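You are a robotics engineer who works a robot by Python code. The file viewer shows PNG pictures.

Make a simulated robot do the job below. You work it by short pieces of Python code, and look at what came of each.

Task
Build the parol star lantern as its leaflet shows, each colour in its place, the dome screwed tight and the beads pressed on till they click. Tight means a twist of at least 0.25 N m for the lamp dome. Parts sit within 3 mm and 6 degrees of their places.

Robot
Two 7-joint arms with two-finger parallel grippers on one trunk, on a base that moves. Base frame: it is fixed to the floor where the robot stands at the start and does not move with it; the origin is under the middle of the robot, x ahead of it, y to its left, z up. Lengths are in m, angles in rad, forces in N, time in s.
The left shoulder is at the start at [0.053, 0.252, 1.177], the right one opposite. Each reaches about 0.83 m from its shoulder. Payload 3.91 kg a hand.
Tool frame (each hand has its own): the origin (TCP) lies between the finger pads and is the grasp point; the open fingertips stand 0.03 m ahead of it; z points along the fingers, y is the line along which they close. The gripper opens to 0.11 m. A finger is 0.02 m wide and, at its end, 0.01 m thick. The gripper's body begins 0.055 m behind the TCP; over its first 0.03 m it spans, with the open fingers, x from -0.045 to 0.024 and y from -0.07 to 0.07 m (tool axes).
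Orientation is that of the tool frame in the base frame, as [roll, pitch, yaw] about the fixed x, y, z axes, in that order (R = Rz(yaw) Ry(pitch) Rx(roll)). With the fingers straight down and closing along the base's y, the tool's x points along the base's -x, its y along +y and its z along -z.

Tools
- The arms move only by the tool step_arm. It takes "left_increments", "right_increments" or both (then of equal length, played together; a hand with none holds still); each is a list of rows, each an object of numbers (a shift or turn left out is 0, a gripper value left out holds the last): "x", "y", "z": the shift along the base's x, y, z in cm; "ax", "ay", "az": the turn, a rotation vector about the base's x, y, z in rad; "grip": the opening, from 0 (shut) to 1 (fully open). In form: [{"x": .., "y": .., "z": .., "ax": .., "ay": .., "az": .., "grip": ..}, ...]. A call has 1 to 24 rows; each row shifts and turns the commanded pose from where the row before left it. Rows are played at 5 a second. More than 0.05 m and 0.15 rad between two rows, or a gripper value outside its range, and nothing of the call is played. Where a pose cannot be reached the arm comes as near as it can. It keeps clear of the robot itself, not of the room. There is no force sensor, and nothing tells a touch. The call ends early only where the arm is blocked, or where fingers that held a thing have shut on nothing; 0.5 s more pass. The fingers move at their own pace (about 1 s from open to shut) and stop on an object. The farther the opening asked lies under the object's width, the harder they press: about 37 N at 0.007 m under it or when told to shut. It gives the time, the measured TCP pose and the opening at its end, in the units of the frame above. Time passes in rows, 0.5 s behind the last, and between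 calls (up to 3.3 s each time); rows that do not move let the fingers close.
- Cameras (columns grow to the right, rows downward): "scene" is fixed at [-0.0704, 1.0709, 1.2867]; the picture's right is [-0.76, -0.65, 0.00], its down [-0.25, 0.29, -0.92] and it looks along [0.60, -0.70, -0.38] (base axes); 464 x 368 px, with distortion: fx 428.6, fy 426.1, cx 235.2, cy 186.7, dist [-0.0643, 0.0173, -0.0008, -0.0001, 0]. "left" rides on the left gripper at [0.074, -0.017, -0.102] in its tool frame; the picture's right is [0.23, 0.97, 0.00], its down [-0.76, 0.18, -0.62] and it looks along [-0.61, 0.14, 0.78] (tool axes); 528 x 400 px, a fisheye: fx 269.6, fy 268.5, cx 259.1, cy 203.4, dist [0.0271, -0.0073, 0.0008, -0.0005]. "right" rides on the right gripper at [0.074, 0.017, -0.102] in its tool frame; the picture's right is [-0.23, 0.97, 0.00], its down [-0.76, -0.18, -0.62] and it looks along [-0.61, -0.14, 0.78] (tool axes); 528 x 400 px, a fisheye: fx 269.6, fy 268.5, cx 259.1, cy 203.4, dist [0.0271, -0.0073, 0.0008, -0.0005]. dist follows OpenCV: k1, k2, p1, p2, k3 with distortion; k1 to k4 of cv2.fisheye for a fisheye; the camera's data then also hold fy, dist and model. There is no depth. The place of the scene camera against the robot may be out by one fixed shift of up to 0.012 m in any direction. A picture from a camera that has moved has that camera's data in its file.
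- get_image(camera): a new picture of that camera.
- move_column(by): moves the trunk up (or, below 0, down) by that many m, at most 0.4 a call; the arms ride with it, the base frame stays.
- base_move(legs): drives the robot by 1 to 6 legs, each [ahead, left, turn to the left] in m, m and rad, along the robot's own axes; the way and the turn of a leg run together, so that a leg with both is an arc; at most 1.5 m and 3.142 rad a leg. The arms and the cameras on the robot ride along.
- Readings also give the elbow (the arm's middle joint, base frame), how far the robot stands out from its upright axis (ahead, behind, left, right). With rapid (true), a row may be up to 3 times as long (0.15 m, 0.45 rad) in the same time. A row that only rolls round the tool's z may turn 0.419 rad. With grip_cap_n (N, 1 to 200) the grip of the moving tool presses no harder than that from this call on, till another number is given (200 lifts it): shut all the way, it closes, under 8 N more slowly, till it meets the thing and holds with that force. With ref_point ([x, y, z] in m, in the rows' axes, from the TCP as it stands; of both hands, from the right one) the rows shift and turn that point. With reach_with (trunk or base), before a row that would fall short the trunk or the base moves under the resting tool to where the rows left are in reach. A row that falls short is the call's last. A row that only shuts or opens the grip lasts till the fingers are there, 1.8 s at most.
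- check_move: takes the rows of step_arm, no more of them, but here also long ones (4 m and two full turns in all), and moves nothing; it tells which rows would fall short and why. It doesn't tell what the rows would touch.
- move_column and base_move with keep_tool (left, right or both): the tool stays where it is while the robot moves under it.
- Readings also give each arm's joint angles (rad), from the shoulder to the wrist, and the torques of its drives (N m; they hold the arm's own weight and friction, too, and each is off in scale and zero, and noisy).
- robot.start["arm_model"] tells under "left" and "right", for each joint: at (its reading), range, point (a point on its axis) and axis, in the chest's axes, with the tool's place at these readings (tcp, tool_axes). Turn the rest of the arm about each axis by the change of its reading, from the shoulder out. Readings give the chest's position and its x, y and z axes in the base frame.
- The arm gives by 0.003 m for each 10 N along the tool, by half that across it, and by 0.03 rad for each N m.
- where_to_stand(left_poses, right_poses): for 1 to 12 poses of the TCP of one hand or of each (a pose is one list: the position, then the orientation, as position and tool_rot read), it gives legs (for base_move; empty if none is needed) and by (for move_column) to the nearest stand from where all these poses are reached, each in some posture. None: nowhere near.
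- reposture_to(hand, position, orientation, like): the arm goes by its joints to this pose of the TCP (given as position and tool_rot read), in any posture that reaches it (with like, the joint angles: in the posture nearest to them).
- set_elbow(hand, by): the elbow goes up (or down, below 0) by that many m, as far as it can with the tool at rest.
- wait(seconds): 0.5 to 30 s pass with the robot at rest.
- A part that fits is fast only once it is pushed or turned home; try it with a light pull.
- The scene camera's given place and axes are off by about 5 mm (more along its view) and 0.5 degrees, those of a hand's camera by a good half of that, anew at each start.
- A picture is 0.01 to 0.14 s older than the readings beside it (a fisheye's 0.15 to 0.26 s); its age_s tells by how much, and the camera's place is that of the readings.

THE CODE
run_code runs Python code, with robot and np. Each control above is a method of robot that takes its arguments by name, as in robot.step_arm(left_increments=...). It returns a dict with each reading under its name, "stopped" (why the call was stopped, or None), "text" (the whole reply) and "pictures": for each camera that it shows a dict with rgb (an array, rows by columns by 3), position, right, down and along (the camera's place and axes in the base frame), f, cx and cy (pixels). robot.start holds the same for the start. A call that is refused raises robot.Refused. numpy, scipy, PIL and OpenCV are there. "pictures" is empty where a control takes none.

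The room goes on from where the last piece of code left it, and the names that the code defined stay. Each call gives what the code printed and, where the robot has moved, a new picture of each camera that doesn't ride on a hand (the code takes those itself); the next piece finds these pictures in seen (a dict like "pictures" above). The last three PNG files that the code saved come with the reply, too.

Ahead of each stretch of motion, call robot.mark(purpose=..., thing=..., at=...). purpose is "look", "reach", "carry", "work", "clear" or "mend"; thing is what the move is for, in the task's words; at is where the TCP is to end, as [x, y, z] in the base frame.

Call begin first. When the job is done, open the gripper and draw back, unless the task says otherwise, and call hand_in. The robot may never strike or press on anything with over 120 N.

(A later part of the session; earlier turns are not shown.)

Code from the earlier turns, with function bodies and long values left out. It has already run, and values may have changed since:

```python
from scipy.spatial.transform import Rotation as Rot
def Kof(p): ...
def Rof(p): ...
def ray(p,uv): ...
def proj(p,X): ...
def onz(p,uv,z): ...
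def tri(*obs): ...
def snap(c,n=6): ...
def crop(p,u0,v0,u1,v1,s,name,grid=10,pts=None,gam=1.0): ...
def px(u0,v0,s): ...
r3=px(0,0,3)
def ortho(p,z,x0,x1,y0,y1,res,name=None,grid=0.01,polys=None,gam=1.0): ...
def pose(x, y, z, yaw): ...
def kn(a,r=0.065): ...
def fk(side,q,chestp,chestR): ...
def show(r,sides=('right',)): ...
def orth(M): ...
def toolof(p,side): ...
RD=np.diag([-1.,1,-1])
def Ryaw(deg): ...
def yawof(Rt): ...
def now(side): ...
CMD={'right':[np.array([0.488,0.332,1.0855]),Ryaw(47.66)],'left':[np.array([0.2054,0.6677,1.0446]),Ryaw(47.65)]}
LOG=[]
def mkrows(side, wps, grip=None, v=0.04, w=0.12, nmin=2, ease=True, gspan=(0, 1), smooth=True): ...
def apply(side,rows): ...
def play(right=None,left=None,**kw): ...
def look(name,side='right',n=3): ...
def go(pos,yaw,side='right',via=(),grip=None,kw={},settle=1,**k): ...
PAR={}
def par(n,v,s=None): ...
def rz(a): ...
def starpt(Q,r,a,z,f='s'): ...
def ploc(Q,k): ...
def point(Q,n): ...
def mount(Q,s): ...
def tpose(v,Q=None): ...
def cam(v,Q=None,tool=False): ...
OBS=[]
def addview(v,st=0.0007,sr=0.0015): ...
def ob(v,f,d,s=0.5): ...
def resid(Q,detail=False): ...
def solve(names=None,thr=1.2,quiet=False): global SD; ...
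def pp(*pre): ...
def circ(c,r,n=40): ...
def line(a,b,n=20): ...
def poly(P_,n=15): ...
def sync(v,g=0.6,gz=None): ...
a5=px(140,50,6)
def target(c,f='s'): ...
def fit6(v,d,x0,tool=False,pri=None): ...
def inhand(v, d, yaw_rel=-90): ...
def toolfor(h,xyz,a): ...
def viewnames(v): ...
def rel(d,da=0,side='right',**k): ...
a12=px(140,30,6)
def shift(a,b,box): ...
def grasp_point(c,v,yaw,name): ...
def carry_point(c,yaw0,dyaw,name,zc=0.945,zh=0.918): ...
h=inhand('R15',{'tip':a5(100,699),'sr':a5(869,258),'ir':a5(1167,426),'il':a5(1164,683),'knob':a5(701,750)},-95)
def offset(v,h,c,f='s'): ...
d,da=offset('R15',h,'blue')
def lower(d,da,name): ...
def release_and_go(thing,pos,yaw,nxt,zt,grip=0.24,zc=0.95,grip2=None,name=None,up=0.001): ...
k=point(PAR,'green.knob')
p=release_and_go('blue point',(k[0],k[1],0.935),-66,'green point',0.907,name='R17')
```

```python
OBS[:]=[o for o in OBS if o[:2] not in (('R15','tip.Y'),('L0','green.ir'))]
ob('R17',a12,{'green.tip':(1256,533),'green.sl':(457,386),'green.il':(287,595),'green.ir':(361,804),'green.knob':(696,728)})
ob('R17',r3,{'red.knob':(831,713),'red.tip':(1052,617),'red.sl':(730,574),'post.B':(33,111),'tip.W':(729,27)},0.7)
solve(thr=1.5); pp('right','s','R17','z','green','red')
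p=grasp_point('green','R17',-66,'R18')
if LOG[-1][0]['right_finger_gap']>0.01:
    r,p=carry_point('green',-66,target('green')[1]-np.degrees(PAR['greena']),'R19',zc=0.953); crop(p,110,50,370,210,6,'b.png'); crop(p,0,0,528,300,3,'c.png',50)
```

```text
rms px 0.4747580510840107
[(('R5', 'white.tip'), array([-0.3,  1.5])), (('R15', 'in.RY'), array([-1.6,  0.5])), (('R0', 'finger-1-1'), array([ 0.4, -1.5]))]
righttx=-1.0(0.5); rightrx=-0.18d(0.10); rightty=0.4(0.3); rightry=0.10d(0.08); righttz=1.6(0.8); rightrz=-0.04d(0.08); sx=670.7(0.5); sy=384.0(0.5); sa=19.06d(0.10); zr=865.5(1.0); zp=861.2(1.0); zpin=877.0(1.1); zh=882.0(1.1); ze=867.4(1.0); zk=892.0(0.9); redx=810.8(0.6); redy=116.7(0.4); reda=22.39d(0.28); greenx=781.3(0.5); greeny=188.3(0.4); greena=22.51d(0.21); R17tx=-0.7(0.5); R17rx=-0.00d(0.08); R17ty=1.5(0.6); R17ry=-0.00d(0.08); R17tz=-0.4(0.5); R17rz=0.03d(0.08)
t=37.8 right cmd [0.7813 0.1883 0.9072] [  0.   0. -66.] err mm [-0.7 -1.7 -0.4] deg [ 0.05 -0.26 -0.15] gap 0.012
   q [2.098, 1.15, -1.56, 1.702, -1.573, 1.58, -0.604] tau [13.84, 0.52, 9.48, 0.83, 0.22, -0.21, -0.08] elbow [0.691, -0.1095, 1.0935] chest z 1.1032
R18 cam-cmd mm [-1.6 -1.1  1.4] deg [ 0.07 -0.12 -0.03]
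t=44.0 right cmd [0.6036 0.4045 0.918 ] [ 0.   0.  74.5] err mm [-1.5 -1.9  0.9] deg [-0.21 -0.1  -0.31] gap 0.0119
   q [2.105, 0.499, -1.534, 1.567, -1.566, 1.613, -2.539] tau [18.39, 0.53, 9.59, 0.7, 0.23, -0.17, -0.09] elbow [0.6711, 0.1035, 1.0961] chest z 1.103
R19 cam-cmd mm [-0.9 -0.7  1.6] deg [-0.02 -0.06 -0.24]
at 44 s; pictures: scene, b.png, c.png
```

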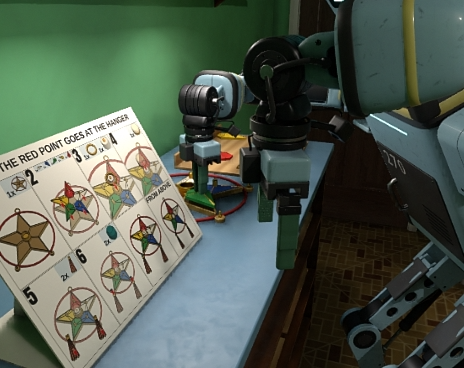

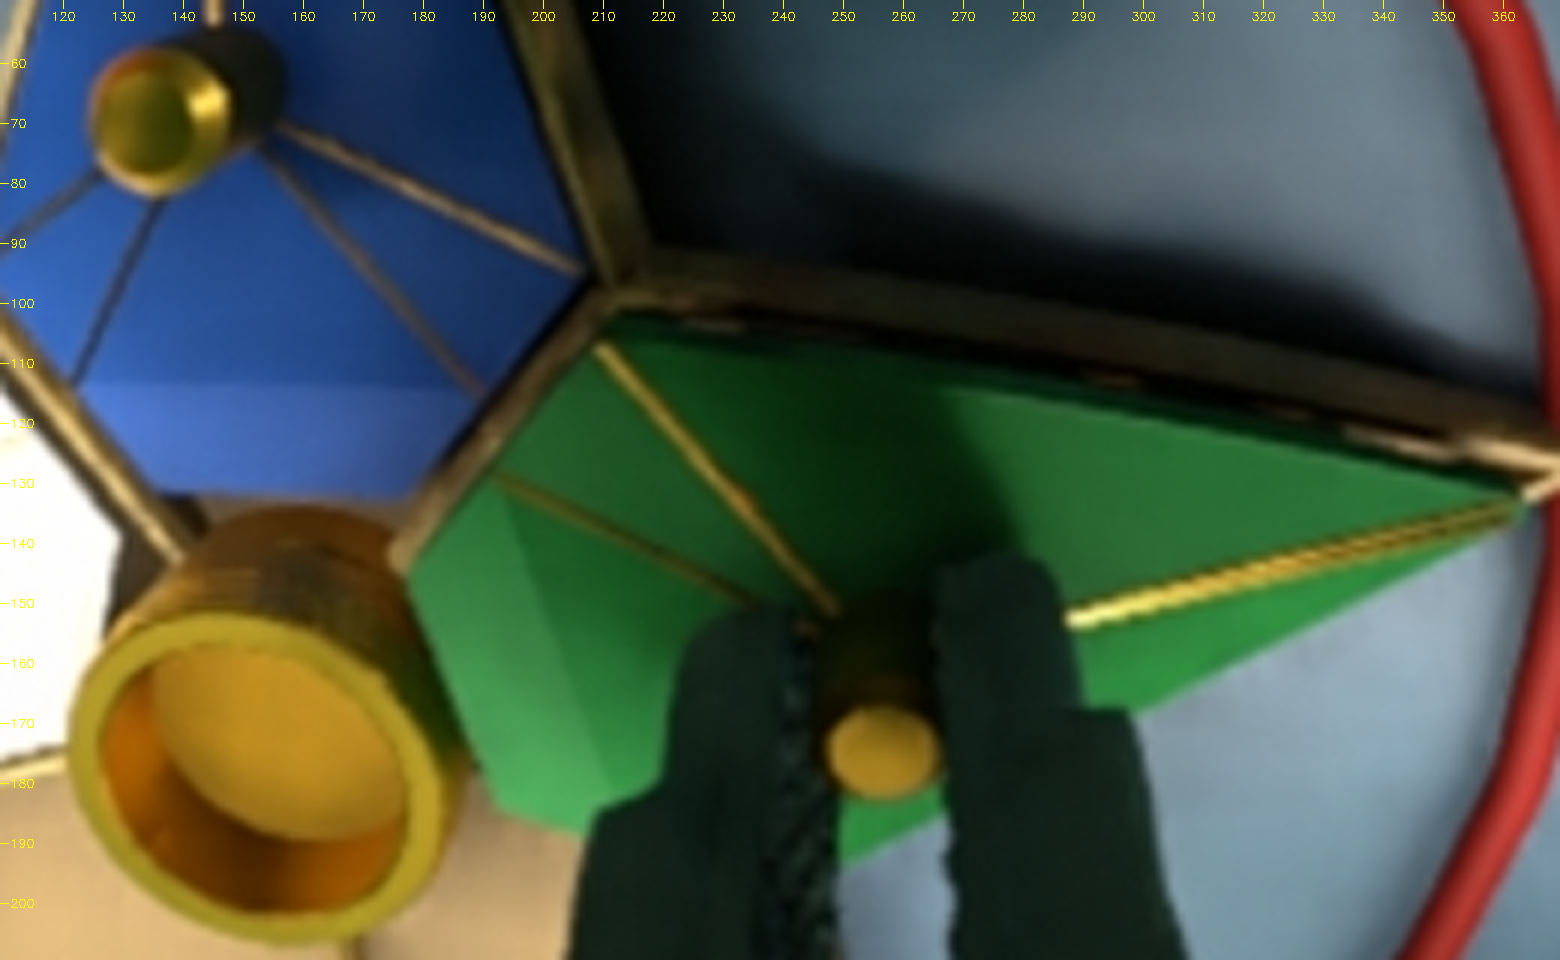

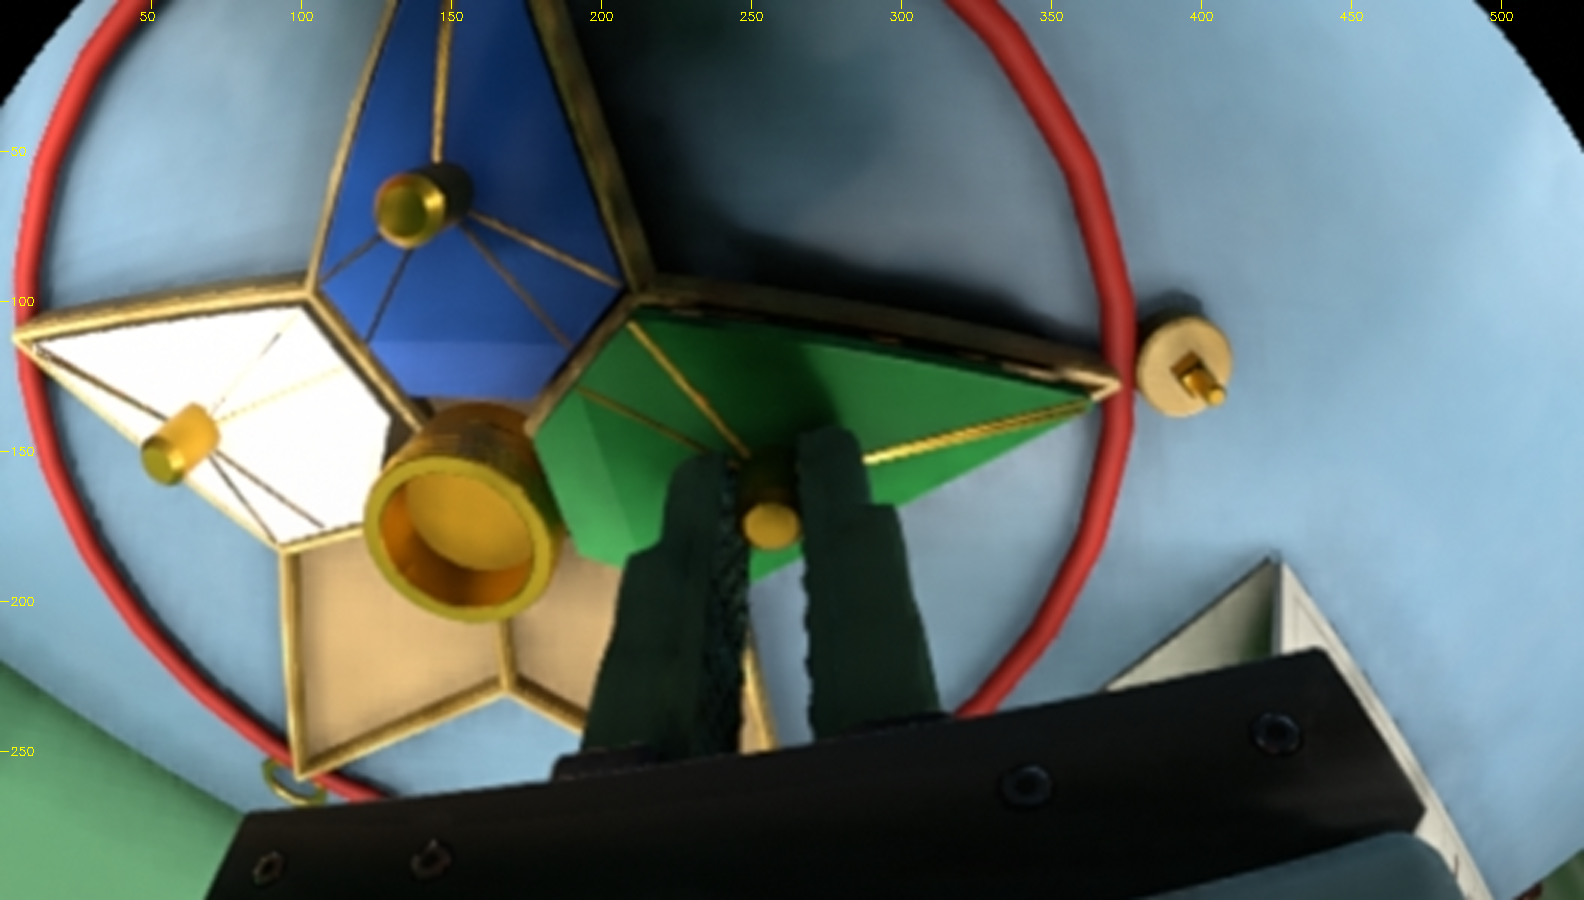

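```python
a19=px(110,50,6)
ob('R19',a19,{'in.GB':(607,297),'hub':(254,778)},0.6)
ob('R19',r3,{'in.BW':(311,291),'tip.W':(16,338),'in.WR':(284,550),'tip.R':(298,776),'in.RY':(506,691),'tip.G':(1119,385),'post.G':(1185,366),'pin.G':(1217,397)},0.6)
solve(thr=1.5); pp('right','s','R19','z','Rt','Ri','Rp')
h=inhand('R19',{'tip':a19(1527,509),'sl':a19(597,342),'il':a19(405,580),'ir':a19(496,808),'knob':a19(882,752)},88)
d,da=offset('R19',h,'green')
x=fit6('R19',{'tip':r3(33,346),'sr':r3(303,307),'ir':r3(391,418),'sl':r3(281,541),'knob':r3(160,466)},[.713,.329,.866,0,0,-0.92]); print(target('white'))
x=fit6('R19',{'sr':a19(588,273),'ir':a19(410,499),'il':a19(158,491),'sl':r3(318,287),'knob':a19(150,125)},[.63,.327,.866,0,0,-2.18]); print(target('blue'))
if np.linalg.norm(d[:2])<0.004:
    p=lower(d,da,'R20'); crop(p,120,50,380,210,6,'a.png',gam=0.7)
```

```text
rms px 0.48490370842425656
[(('R15', 'in.RY'), array([-1.7,  0.5])), (('R19', 'in.GB'), array([ 1.6, -0.5])), (('R0', 'finger-1-1'), array([ 0.5, -1.5]))]
righttx=-0.9(0.5); rightrx=-0.16d(0.10); rightty=0.5(0.2); rightry=0.04d(0.07); righttz=1.3(0.8); rightrz=-0.07d(0.07); sx=670.6(0.5); sy=384.2(0.4); sa=19.04d(0.09); Rt=145.0(0.3); Ri=62.1(0.2); zr=865.5(1.0); Rp=163.2(0.4); zp=861.1(1.0); zpin=877.2(1.1); zh=882.0(1.0); ze=867.4(0.9); zk=892.1(0.9); R19tx=0.0(0.4); R19rx=-0.06d(0.09); R19ty=-0.6(0.5); R19ry=-0.07d(0.09); R19tz=0.3(0.4); R19rz=0.01d(0.07)
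in hand mm [ -1.7  -0.2 -39.4] rpy [ 1.  -0.2 88.7] res 0.4
panel [0.6025 0.4014 0.8805] [  1.  -0. 163.] need mm [  0.9   3.2 -14.2] deg 0.04
pos [0.7108 0.3281 0.8689] rpy [ -1.3  -0.1 -53.3] sd [0.8 0.2 0.8] [0.6 0.4 0.3] res 0.9403249367362889
(array([0.7129, 0.3281]), np.float64(307.03501760709617))
pos [0.629  0.3253 0.8673] rpy [   0.4   -0.  -124.4] sd [0.5 0.2 1. ] [0.5 0.5 0.3] res 0.8125385050870335
(array([0.6304, 0.3266]), np.float64(235.03501760709614))
t=45.5 right cmd [0.6045 0.4077 0.9038] [ 0.   0.  74.6] err mm [-0.8 -2.3  2.1] deg [-0.06 -0.02 -0.35] gap 0.0119
   q [2.084, 0.49, -1.543, 1.548, -1.583, 1.592, -2.55] tau [16.59, -0.41, 7.86, 0.89, 0.17, -0.31, -0.06] elbow [0.6691, 0.1061, 1.0906] chest z 1.1031
R20 cam-cmd mm [-0.8  0.8  4.4] deg [ 0.05 -0.01 -0.15]
at 46 s; pictures: scene, a.png
```

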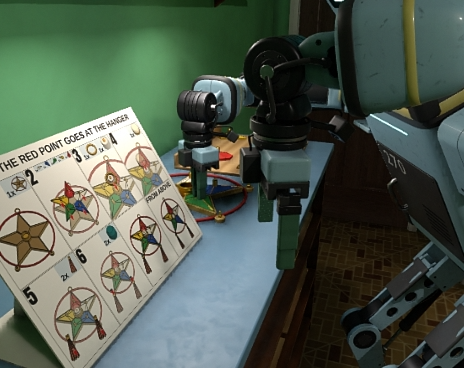

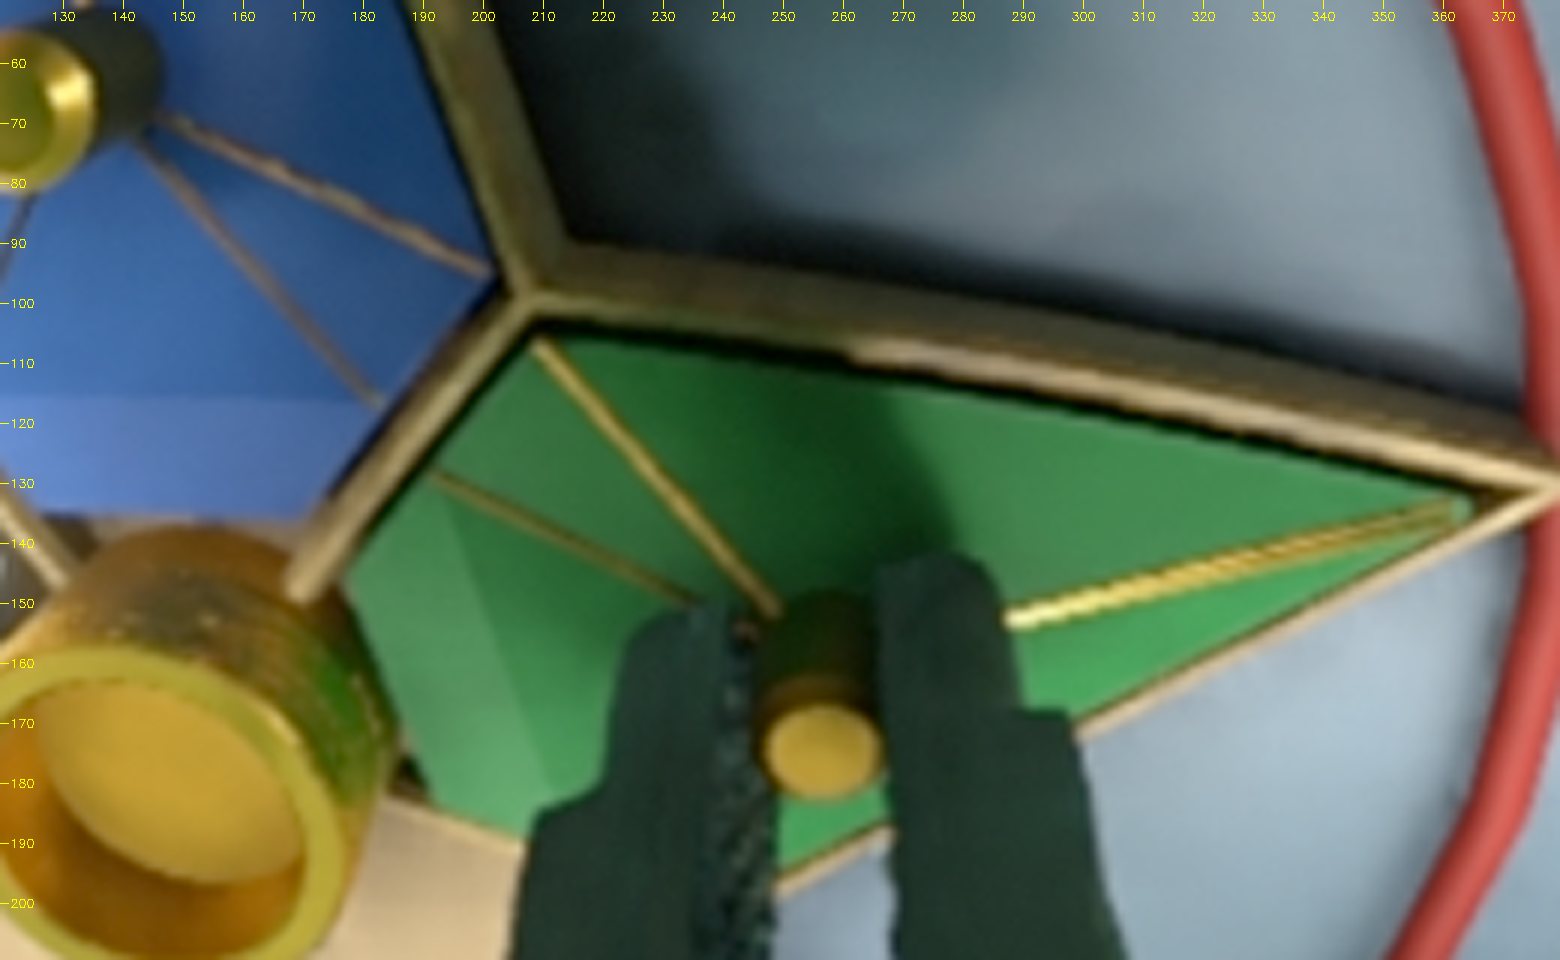

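```python
k=point(PAR,'yellow.knob'); print(k)
p=release_and_go('green point',(k[0],k[1],0.935),5,'yellow point',0.907,name='R21'); crop(p,0,0,528,300,3,'a.png',50); crop(p,140,30,400,210,6,'b.png')
```

```text
[ 0.9328 -0.079   0.8921]
t=46.1 right cmd [0.6045 0.4077 0.9048] [ 0.   0.  74.6] err mm [-0.5 -0.8  0.1] deg [-0.06 -0.02 -0.35] gap 0.0258
   q [2.084, 0.492, -1.543, 1.55, -1.585, 1.59, -2.548] tau [17.14, 0.19, 8.77, 1.16, 0.26, -0.34, -0.13] elbow [0.6699, 0.1035, 1.0922] chest z 1.103
t=50.4 right cmd [ 0.9328 -0.079   0.935 ] [0. 0. 5.] err mm [-0.7 -1.9  0.3] deg [ 0.01  0.23 -0.04] gap 0.0258
   q [2.08, 1.464, -1.436, 1.155, -1.616, 1.679, -2.709] tau [8.73, 0.85, 8.51, 1.44, 0.17, -0.21, -0.07] elbow [0.6519, -0.2073, 1.0949] chest z 1.1025
R21 cam-cmd mm [ 1.5 -2.3  1.4] deg [ 0.06  0.21 -0.04]
at 50 s; pictures: scene, a.png, b.png
```

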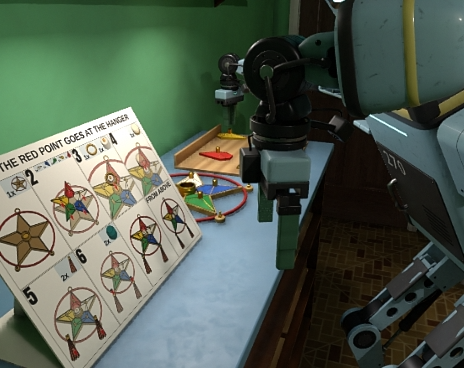

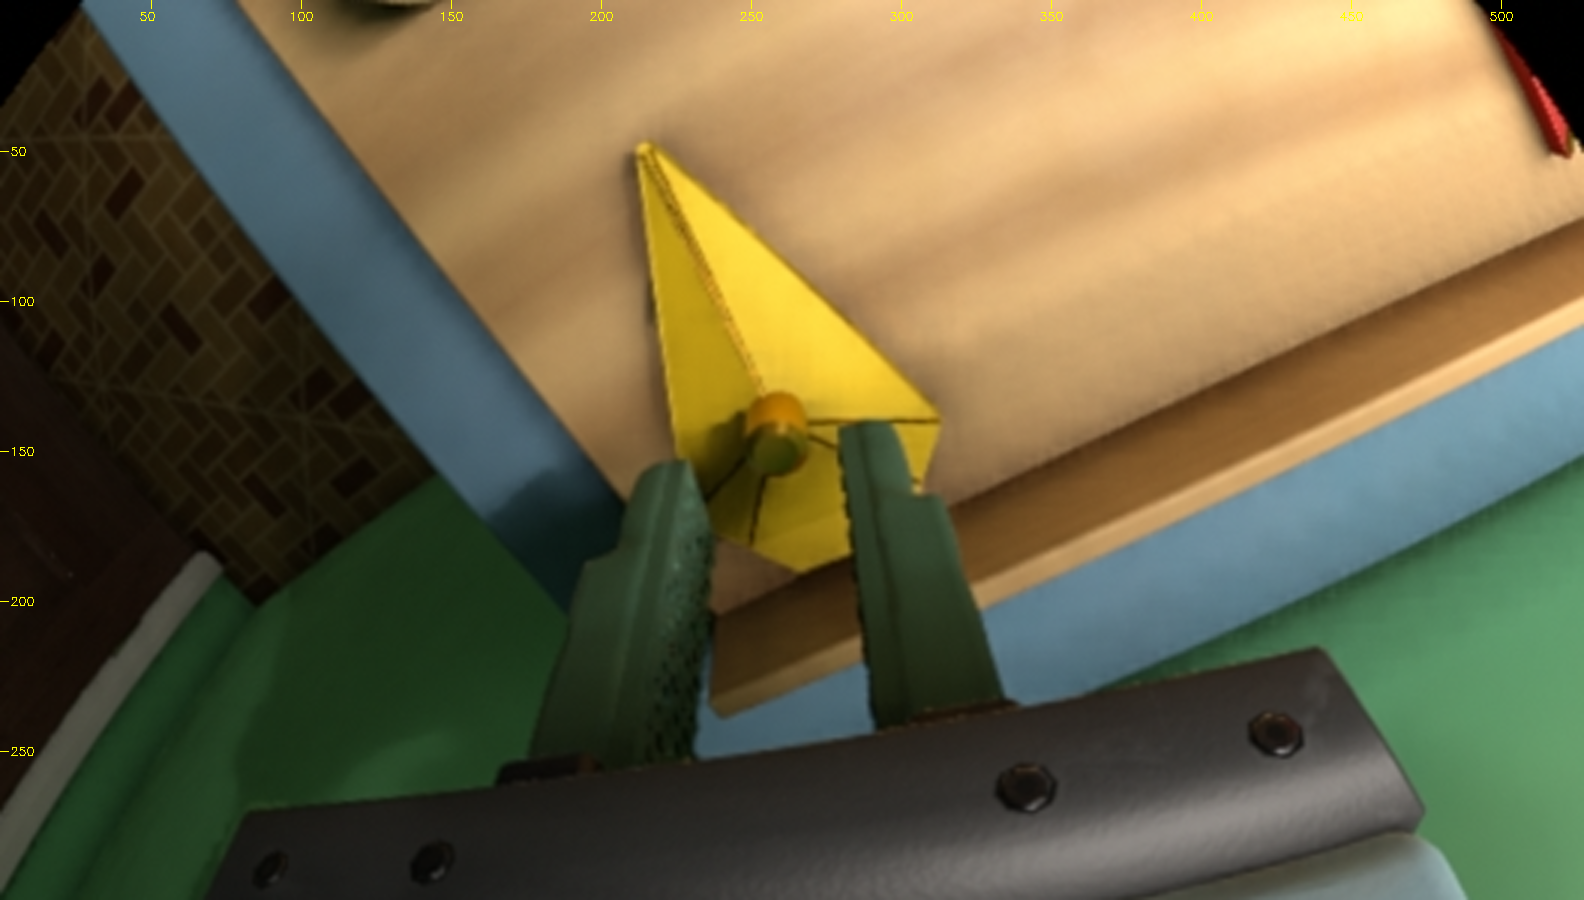

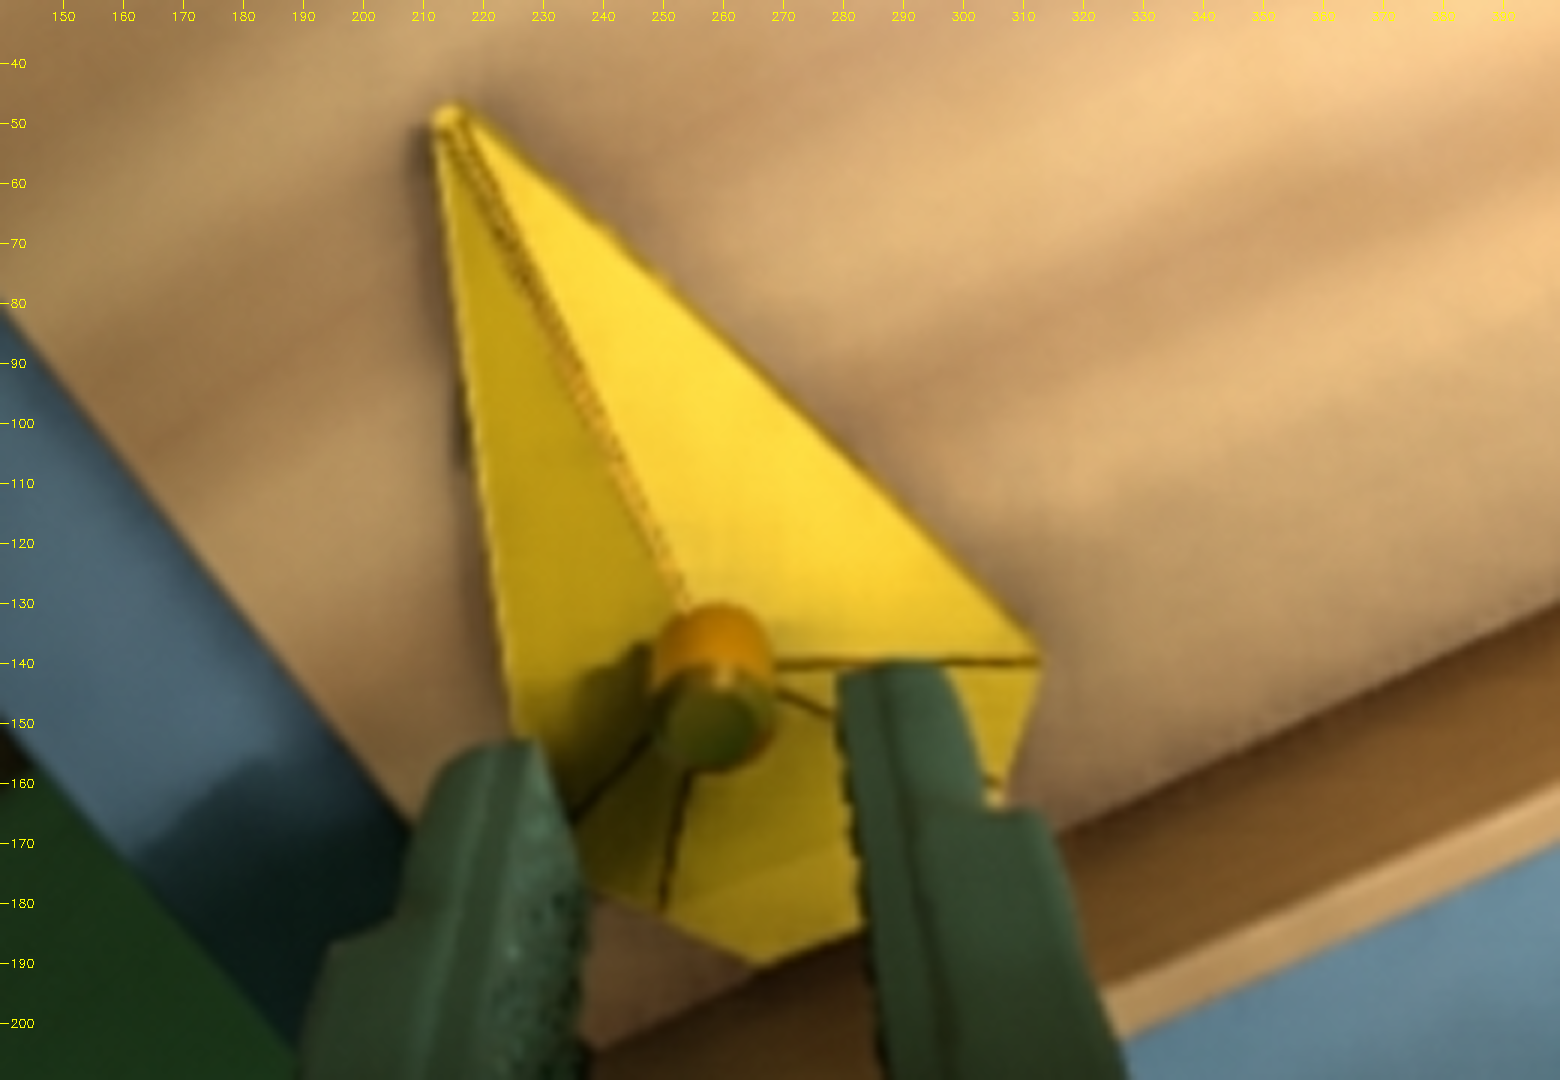

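```python
ob('R21',a12,{'yellow.tip':(443,106),'yellow.sr':(1042,661),'yellow.il':(765,965),'yellow.knob':(711,729)})
ob('R21',r3,{'red.tip':(1573,157)},0.8)
solve(thr=1.5); pp('right','R21','yellow')
p=grasp_point('yellow','R21',5,'R22')
if LOG[-1][0]['right_finger_gap']>0.01:
    r,p=carry_point('yellow',5,target('yellow')[1]-np.degrees(PAR['yellowa']),'R23',zc=0.953,zh=0.931); crop(p,130,25,390,250,6,'b.png'); crop(p,0,0,528,300,3,'c.png',50)
```

```text
rms px 0.48568341400088283
[(('R15', 'in.RY'), array([-1.7,  0.5])), (('R19', 'in.GB'), array([ 1.6, -0.5])), (('R0', 'finger-1-1'), array([ 0.5, -1.5])), (('R0', 'finger-11'), array([-0. ,  1.5]))]
righttx=-0.8(0.5); rightrx=-0.18d(0.09); rightty=0.6(0.2); rightry=0.02d(0.07); righttz=1.3(0.8); rightrz=-0.07d(0.06); yellowx=933.3(0.7); yellowy=-79.9(0.6); yellowa=196.57d(0.21); R21tx=-0.3(0.5); R21rx=-0.00d(0.08); R21ty=0.9(0.6); R21ry=0.00d(0.08); R21tz=-1.1(0.6); R21rz=0.03d(0.08)
t=52.9 right cmd [ 0.9333 -0.0799  0.9072] [0. 0. 5.] err mm [-1.  -0.7 -0.5] deg [ 0.02  0.12 -0.04] gap 0.0118
   q [2.016, 1.471, -1.457, 1.162, -1.59, 1.599, -2.705] tau [8.76, 1.26, 8.64, 0.97, 0.25, -0.17, -0.08] elbow [0.6534, -0.2106, 1.091] chest z 1.1025
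R22 cam-cmd mm [ 1.5 -0.7  0.6] deg [-0.02  0.15  0.04]
t=59.0 right cmd [0.6694 0.4544 0.931 ] [   0.     0.  -100.5] err mm [-1.4 -0.3 -1.6] deg [ 0.22 -0.08 -0.21] gap 0.0118
   q [2.135, 0.356, -1.543, 1.133, -1.559, 1.618, 0.225] tau [20.75, 0.44, 8.5, 0.92, 0.19, -0.22, -0.07] elbow [0.6525, 0.1419, 1.1032] chest z 1.1026
R23 cam-cmd mm [-1.1 -1.7 -1.2] deg [ 0.1   0.01 -0.07]
at 59 s; pictures: scene, b.png, c.png
```

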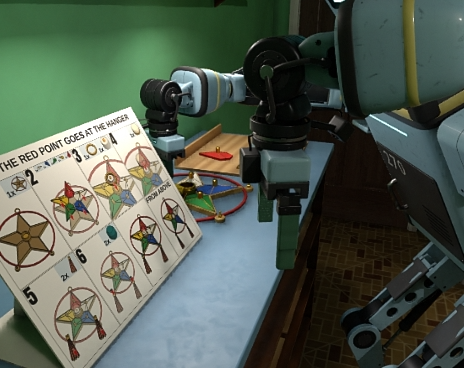

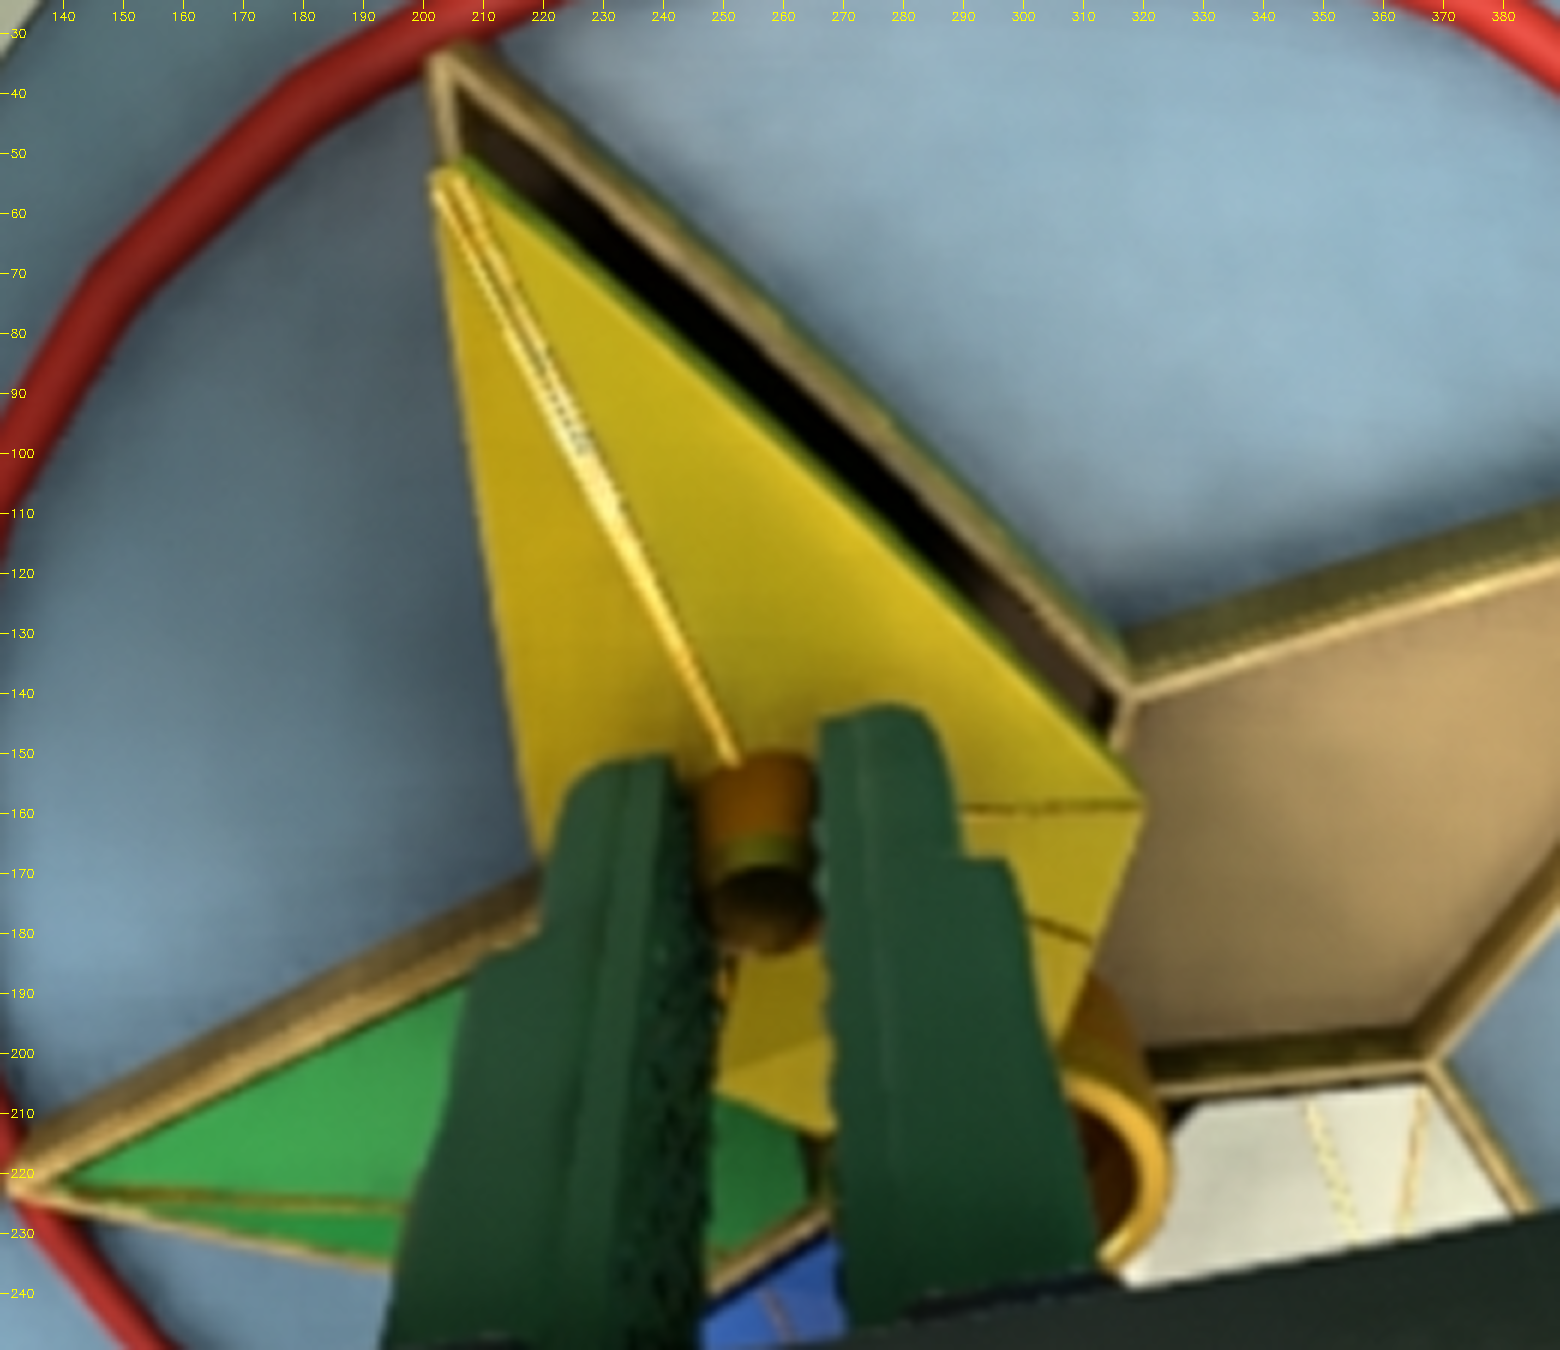

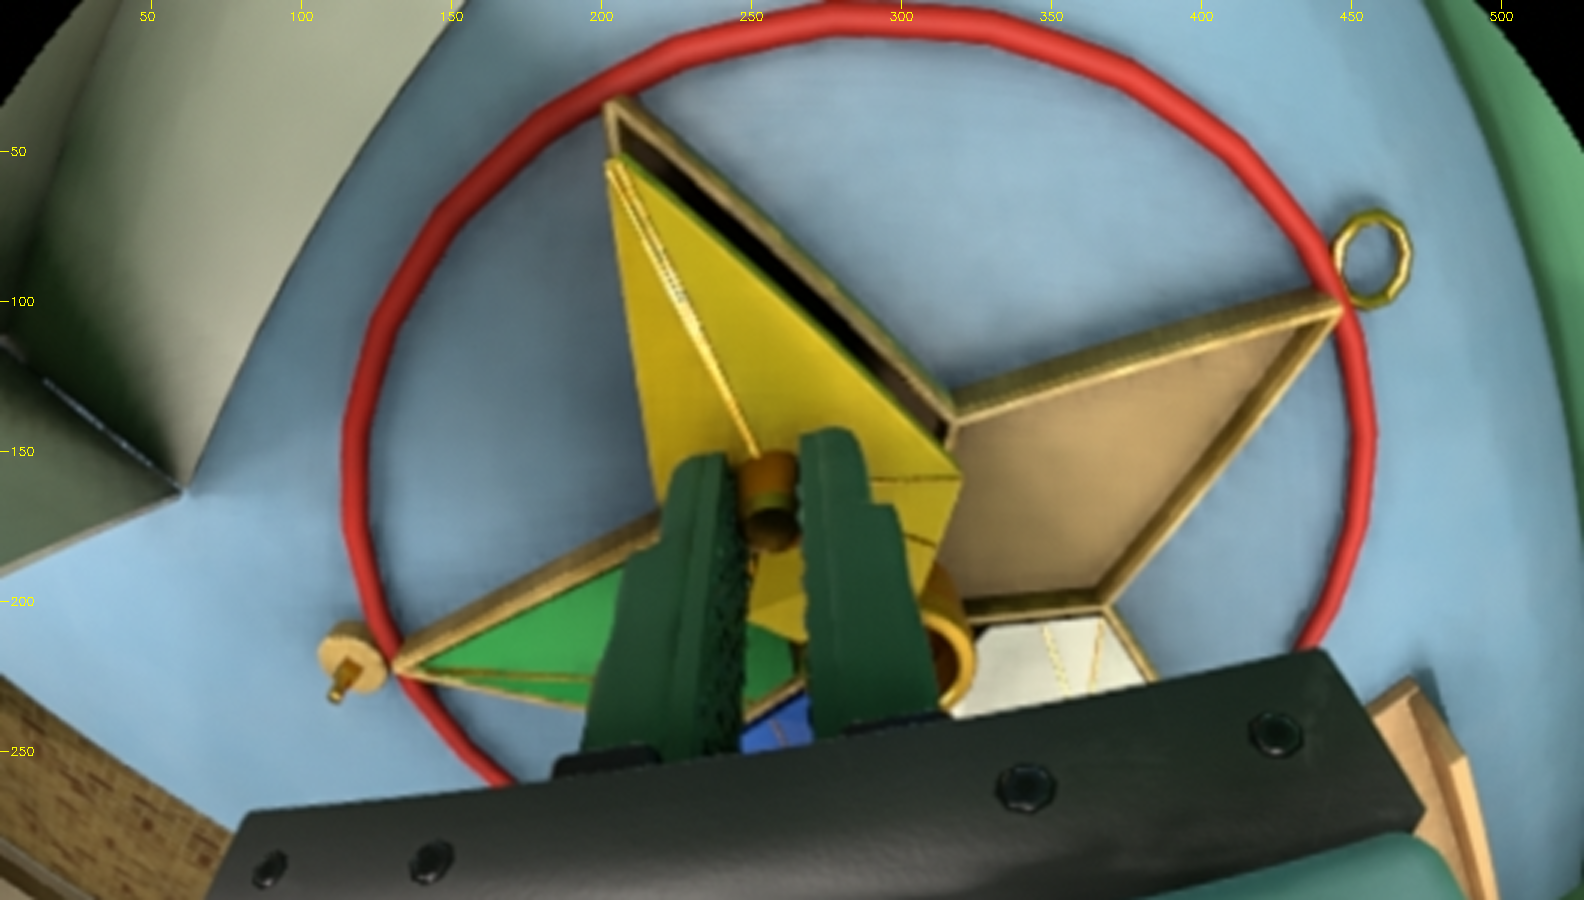

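```python
a23=px(130,25,6)
ob('R23',a23,{'tip.Y':(434,58),'in.RY':(1130,698),'in.WR':(1433,1069),'tip.G':(8,1189)},0.6)
ob('R23',r3,{'tip.R':(1342,311),'post.G':(352,662),'pin.G':(334,697)},0.6)
solve(thr=1.6); pp('right','s','R23','z','Rt','Ri','Rp')
h=inhand('R23',{'tip':a23(438,172),'sr':a23(1146,803),'il':a23(822,1137),'knob':a23(765,911)},191.5)
d,da=offset('R23',h,'yellow')
def lower(d,da,name):
    c0=CMD['right'][0].copy(); R1_=rz(np.radians(da))@CMD['right'][1]
    r=go(c0+d,R1_,via=[(c0+d*[1,1,0.15],R1_)],v=0.006,settle=2); return look(name)
if np.linalg.norm(d[:2])<0.004:
    p=lower(d,da,'R24'); crop(p,130,25,390,250,5,'a.png',gam=0.8)
```

```text
rms px 0.4874753407543844
[(('R15', 'in.RY'), array([-1.7,  0.5])), (('R19', 'in.GB'), array([ 1.7, -0.4])), (('R0', 'finger-11'), array([-0.2,  1.7]))]
righttx=-0.4(0.4); rightrx=-0.21d(0.09); rightty=0.7(0.2); rightry=0.02d(0.07); righttz=1.0(0.8); rightrz=-0.11d(0.06); sx=670.1(0.4); sy=383.9(0.3); sa=19.05d(0.08); Rt=144.8(0.3); Ri=62.1(0.2); zr=866.0(0.9); Rp=163.0(0.3); zp=861.4(0.9); zpin=877.3(1.0); zh=882.6(0.9); ze=867.8(0.9); zk=892.6(0.9); R23tx=0.9(0.5); R23rx=0.01d(0.08); R23ty=0.2(0.5); R23ry=0.05d(0.08); R23tz=0.2(0.4); R23rz=0.03d(0.07)
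in hand mm [ -1.4  -0.1 -38.5] rpy [  0.3  -0.4 191.7] res 0.4
panel [0.6693 0.4543 0.8915] [ 0.3 -0.5 91.2] need mm [ -0.6  -0.2 -24.7] deg -0.1
t=60.7 right cmd [0.6688 0.4542 0.9063] [   0.     0.  -100.6] err mm [-1.6 -1.6  0.7] deg [ 0.32 -0.15 -0.06] gap 0.0118
   q [2.1, 0.365, -1.555, 1.152, -1.581, 1.58, 0.234] tau [19.3, 0.14, 8.06, 1.79, 0.73, 0.33, -0.05] elbow [0.6505, 0.1437, 1.0918] chest z 1.1025
R24 cam-cmd mm [-0.1 -1.9  0.4] deg [ 0.25 -0.16 -0.05]
at 61 s; pictures: scene, a.png
```

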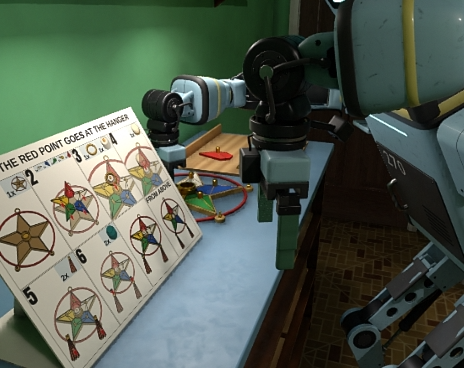

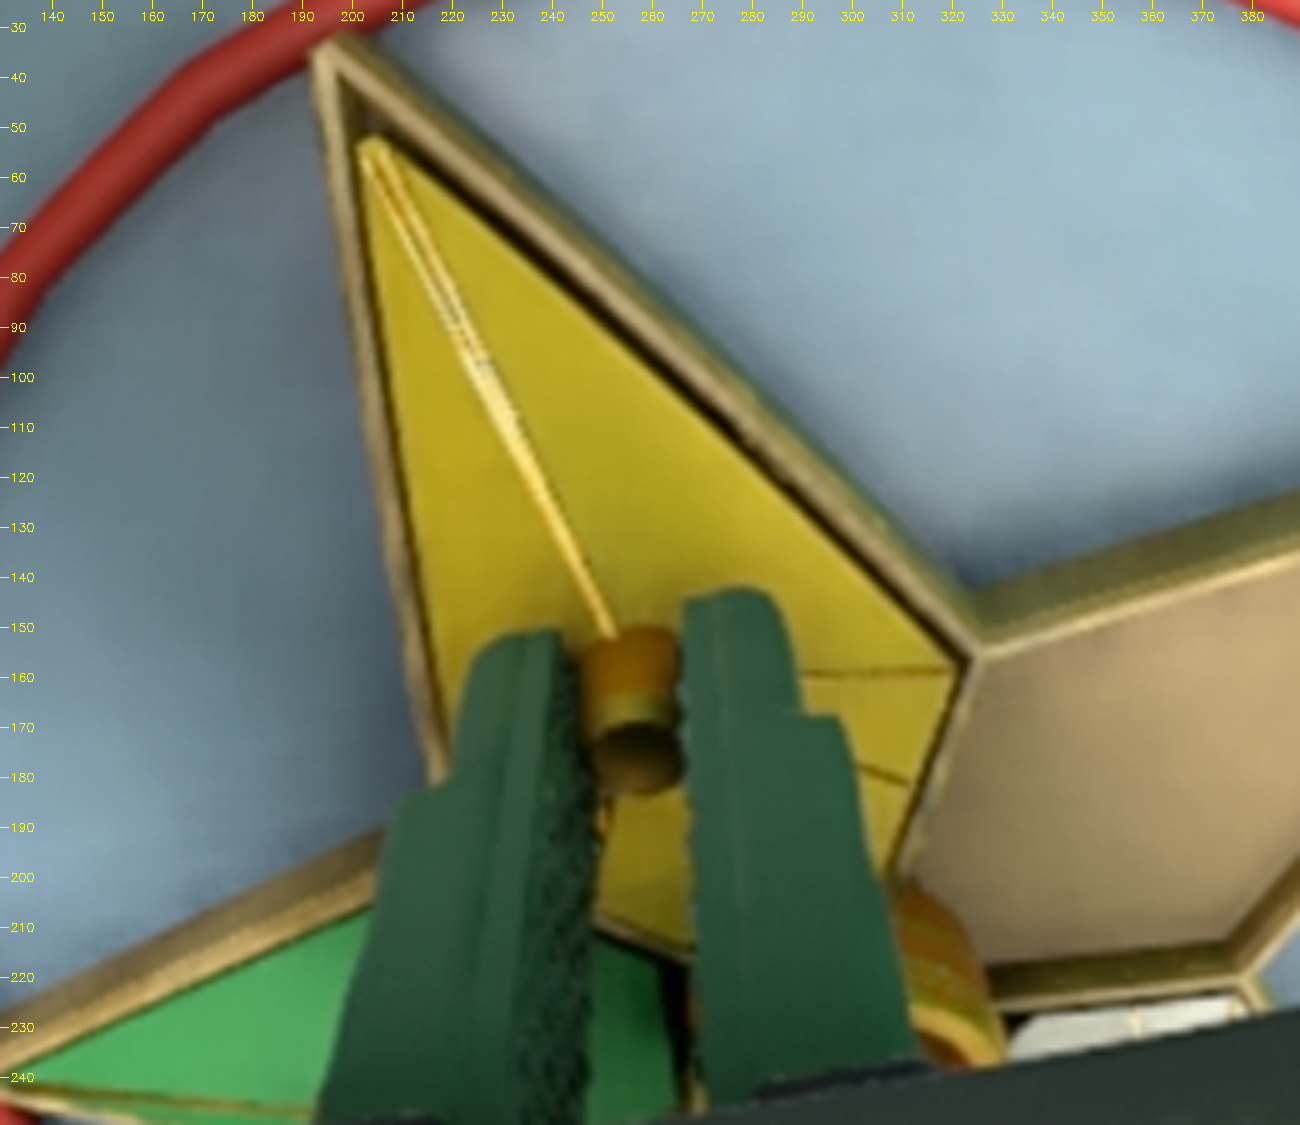

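```python
k=point(PAR,'red.knob'); print(k)
p=release_and_go('yellow point',(k[0],k[1],0.935),-66,'red point',0.907,name='R25'); crop(p,0,0,528,300,3,'a.png',50); crop(p,140,30,400,190,6,'b.png')
```

```text
[0.8105 0.1164 0.8926]
t=61.3 right cmd [0.6688 0.4542 0.9073] [   0.     0.  -100.6] err mm [-2.9 -2.7 -0.5] deg [-0.14  0.18  0.  ] gap 0.0261
   q [2.1, 0.363, -1.553, 1.145, -1.576, 1.587, 0.23] tau [20.91, -0.43, 8.66, 0.44, 0.28, -0.1, -0.14] elbow [0.6522, 0.1453, 1.0914] chest z 1.1026
t=64.3 right cmd [0.8105 0.1164 0.935 ] [  0.   0. -66.] err mm [-2.5  0.4 -2.6] deg [-0.07 -0.26 -0.21] gap 0.0261
   q [2.1, 1.312, -1.473, 1.709, -1.562, 1.667, -0.757] tau [11.64, -0.33, 9.46, 0.72, 0.19, -0.14, -0.04] elbow [0.675, -0.1611, 1.0961] chest z 1.1026
R25 cam-cmd mm [-1.3 -0.2 -0. ] deg [-0.14 -0.33 -0.23]
at 64 s; pictures: scene, a.png, b.png
```

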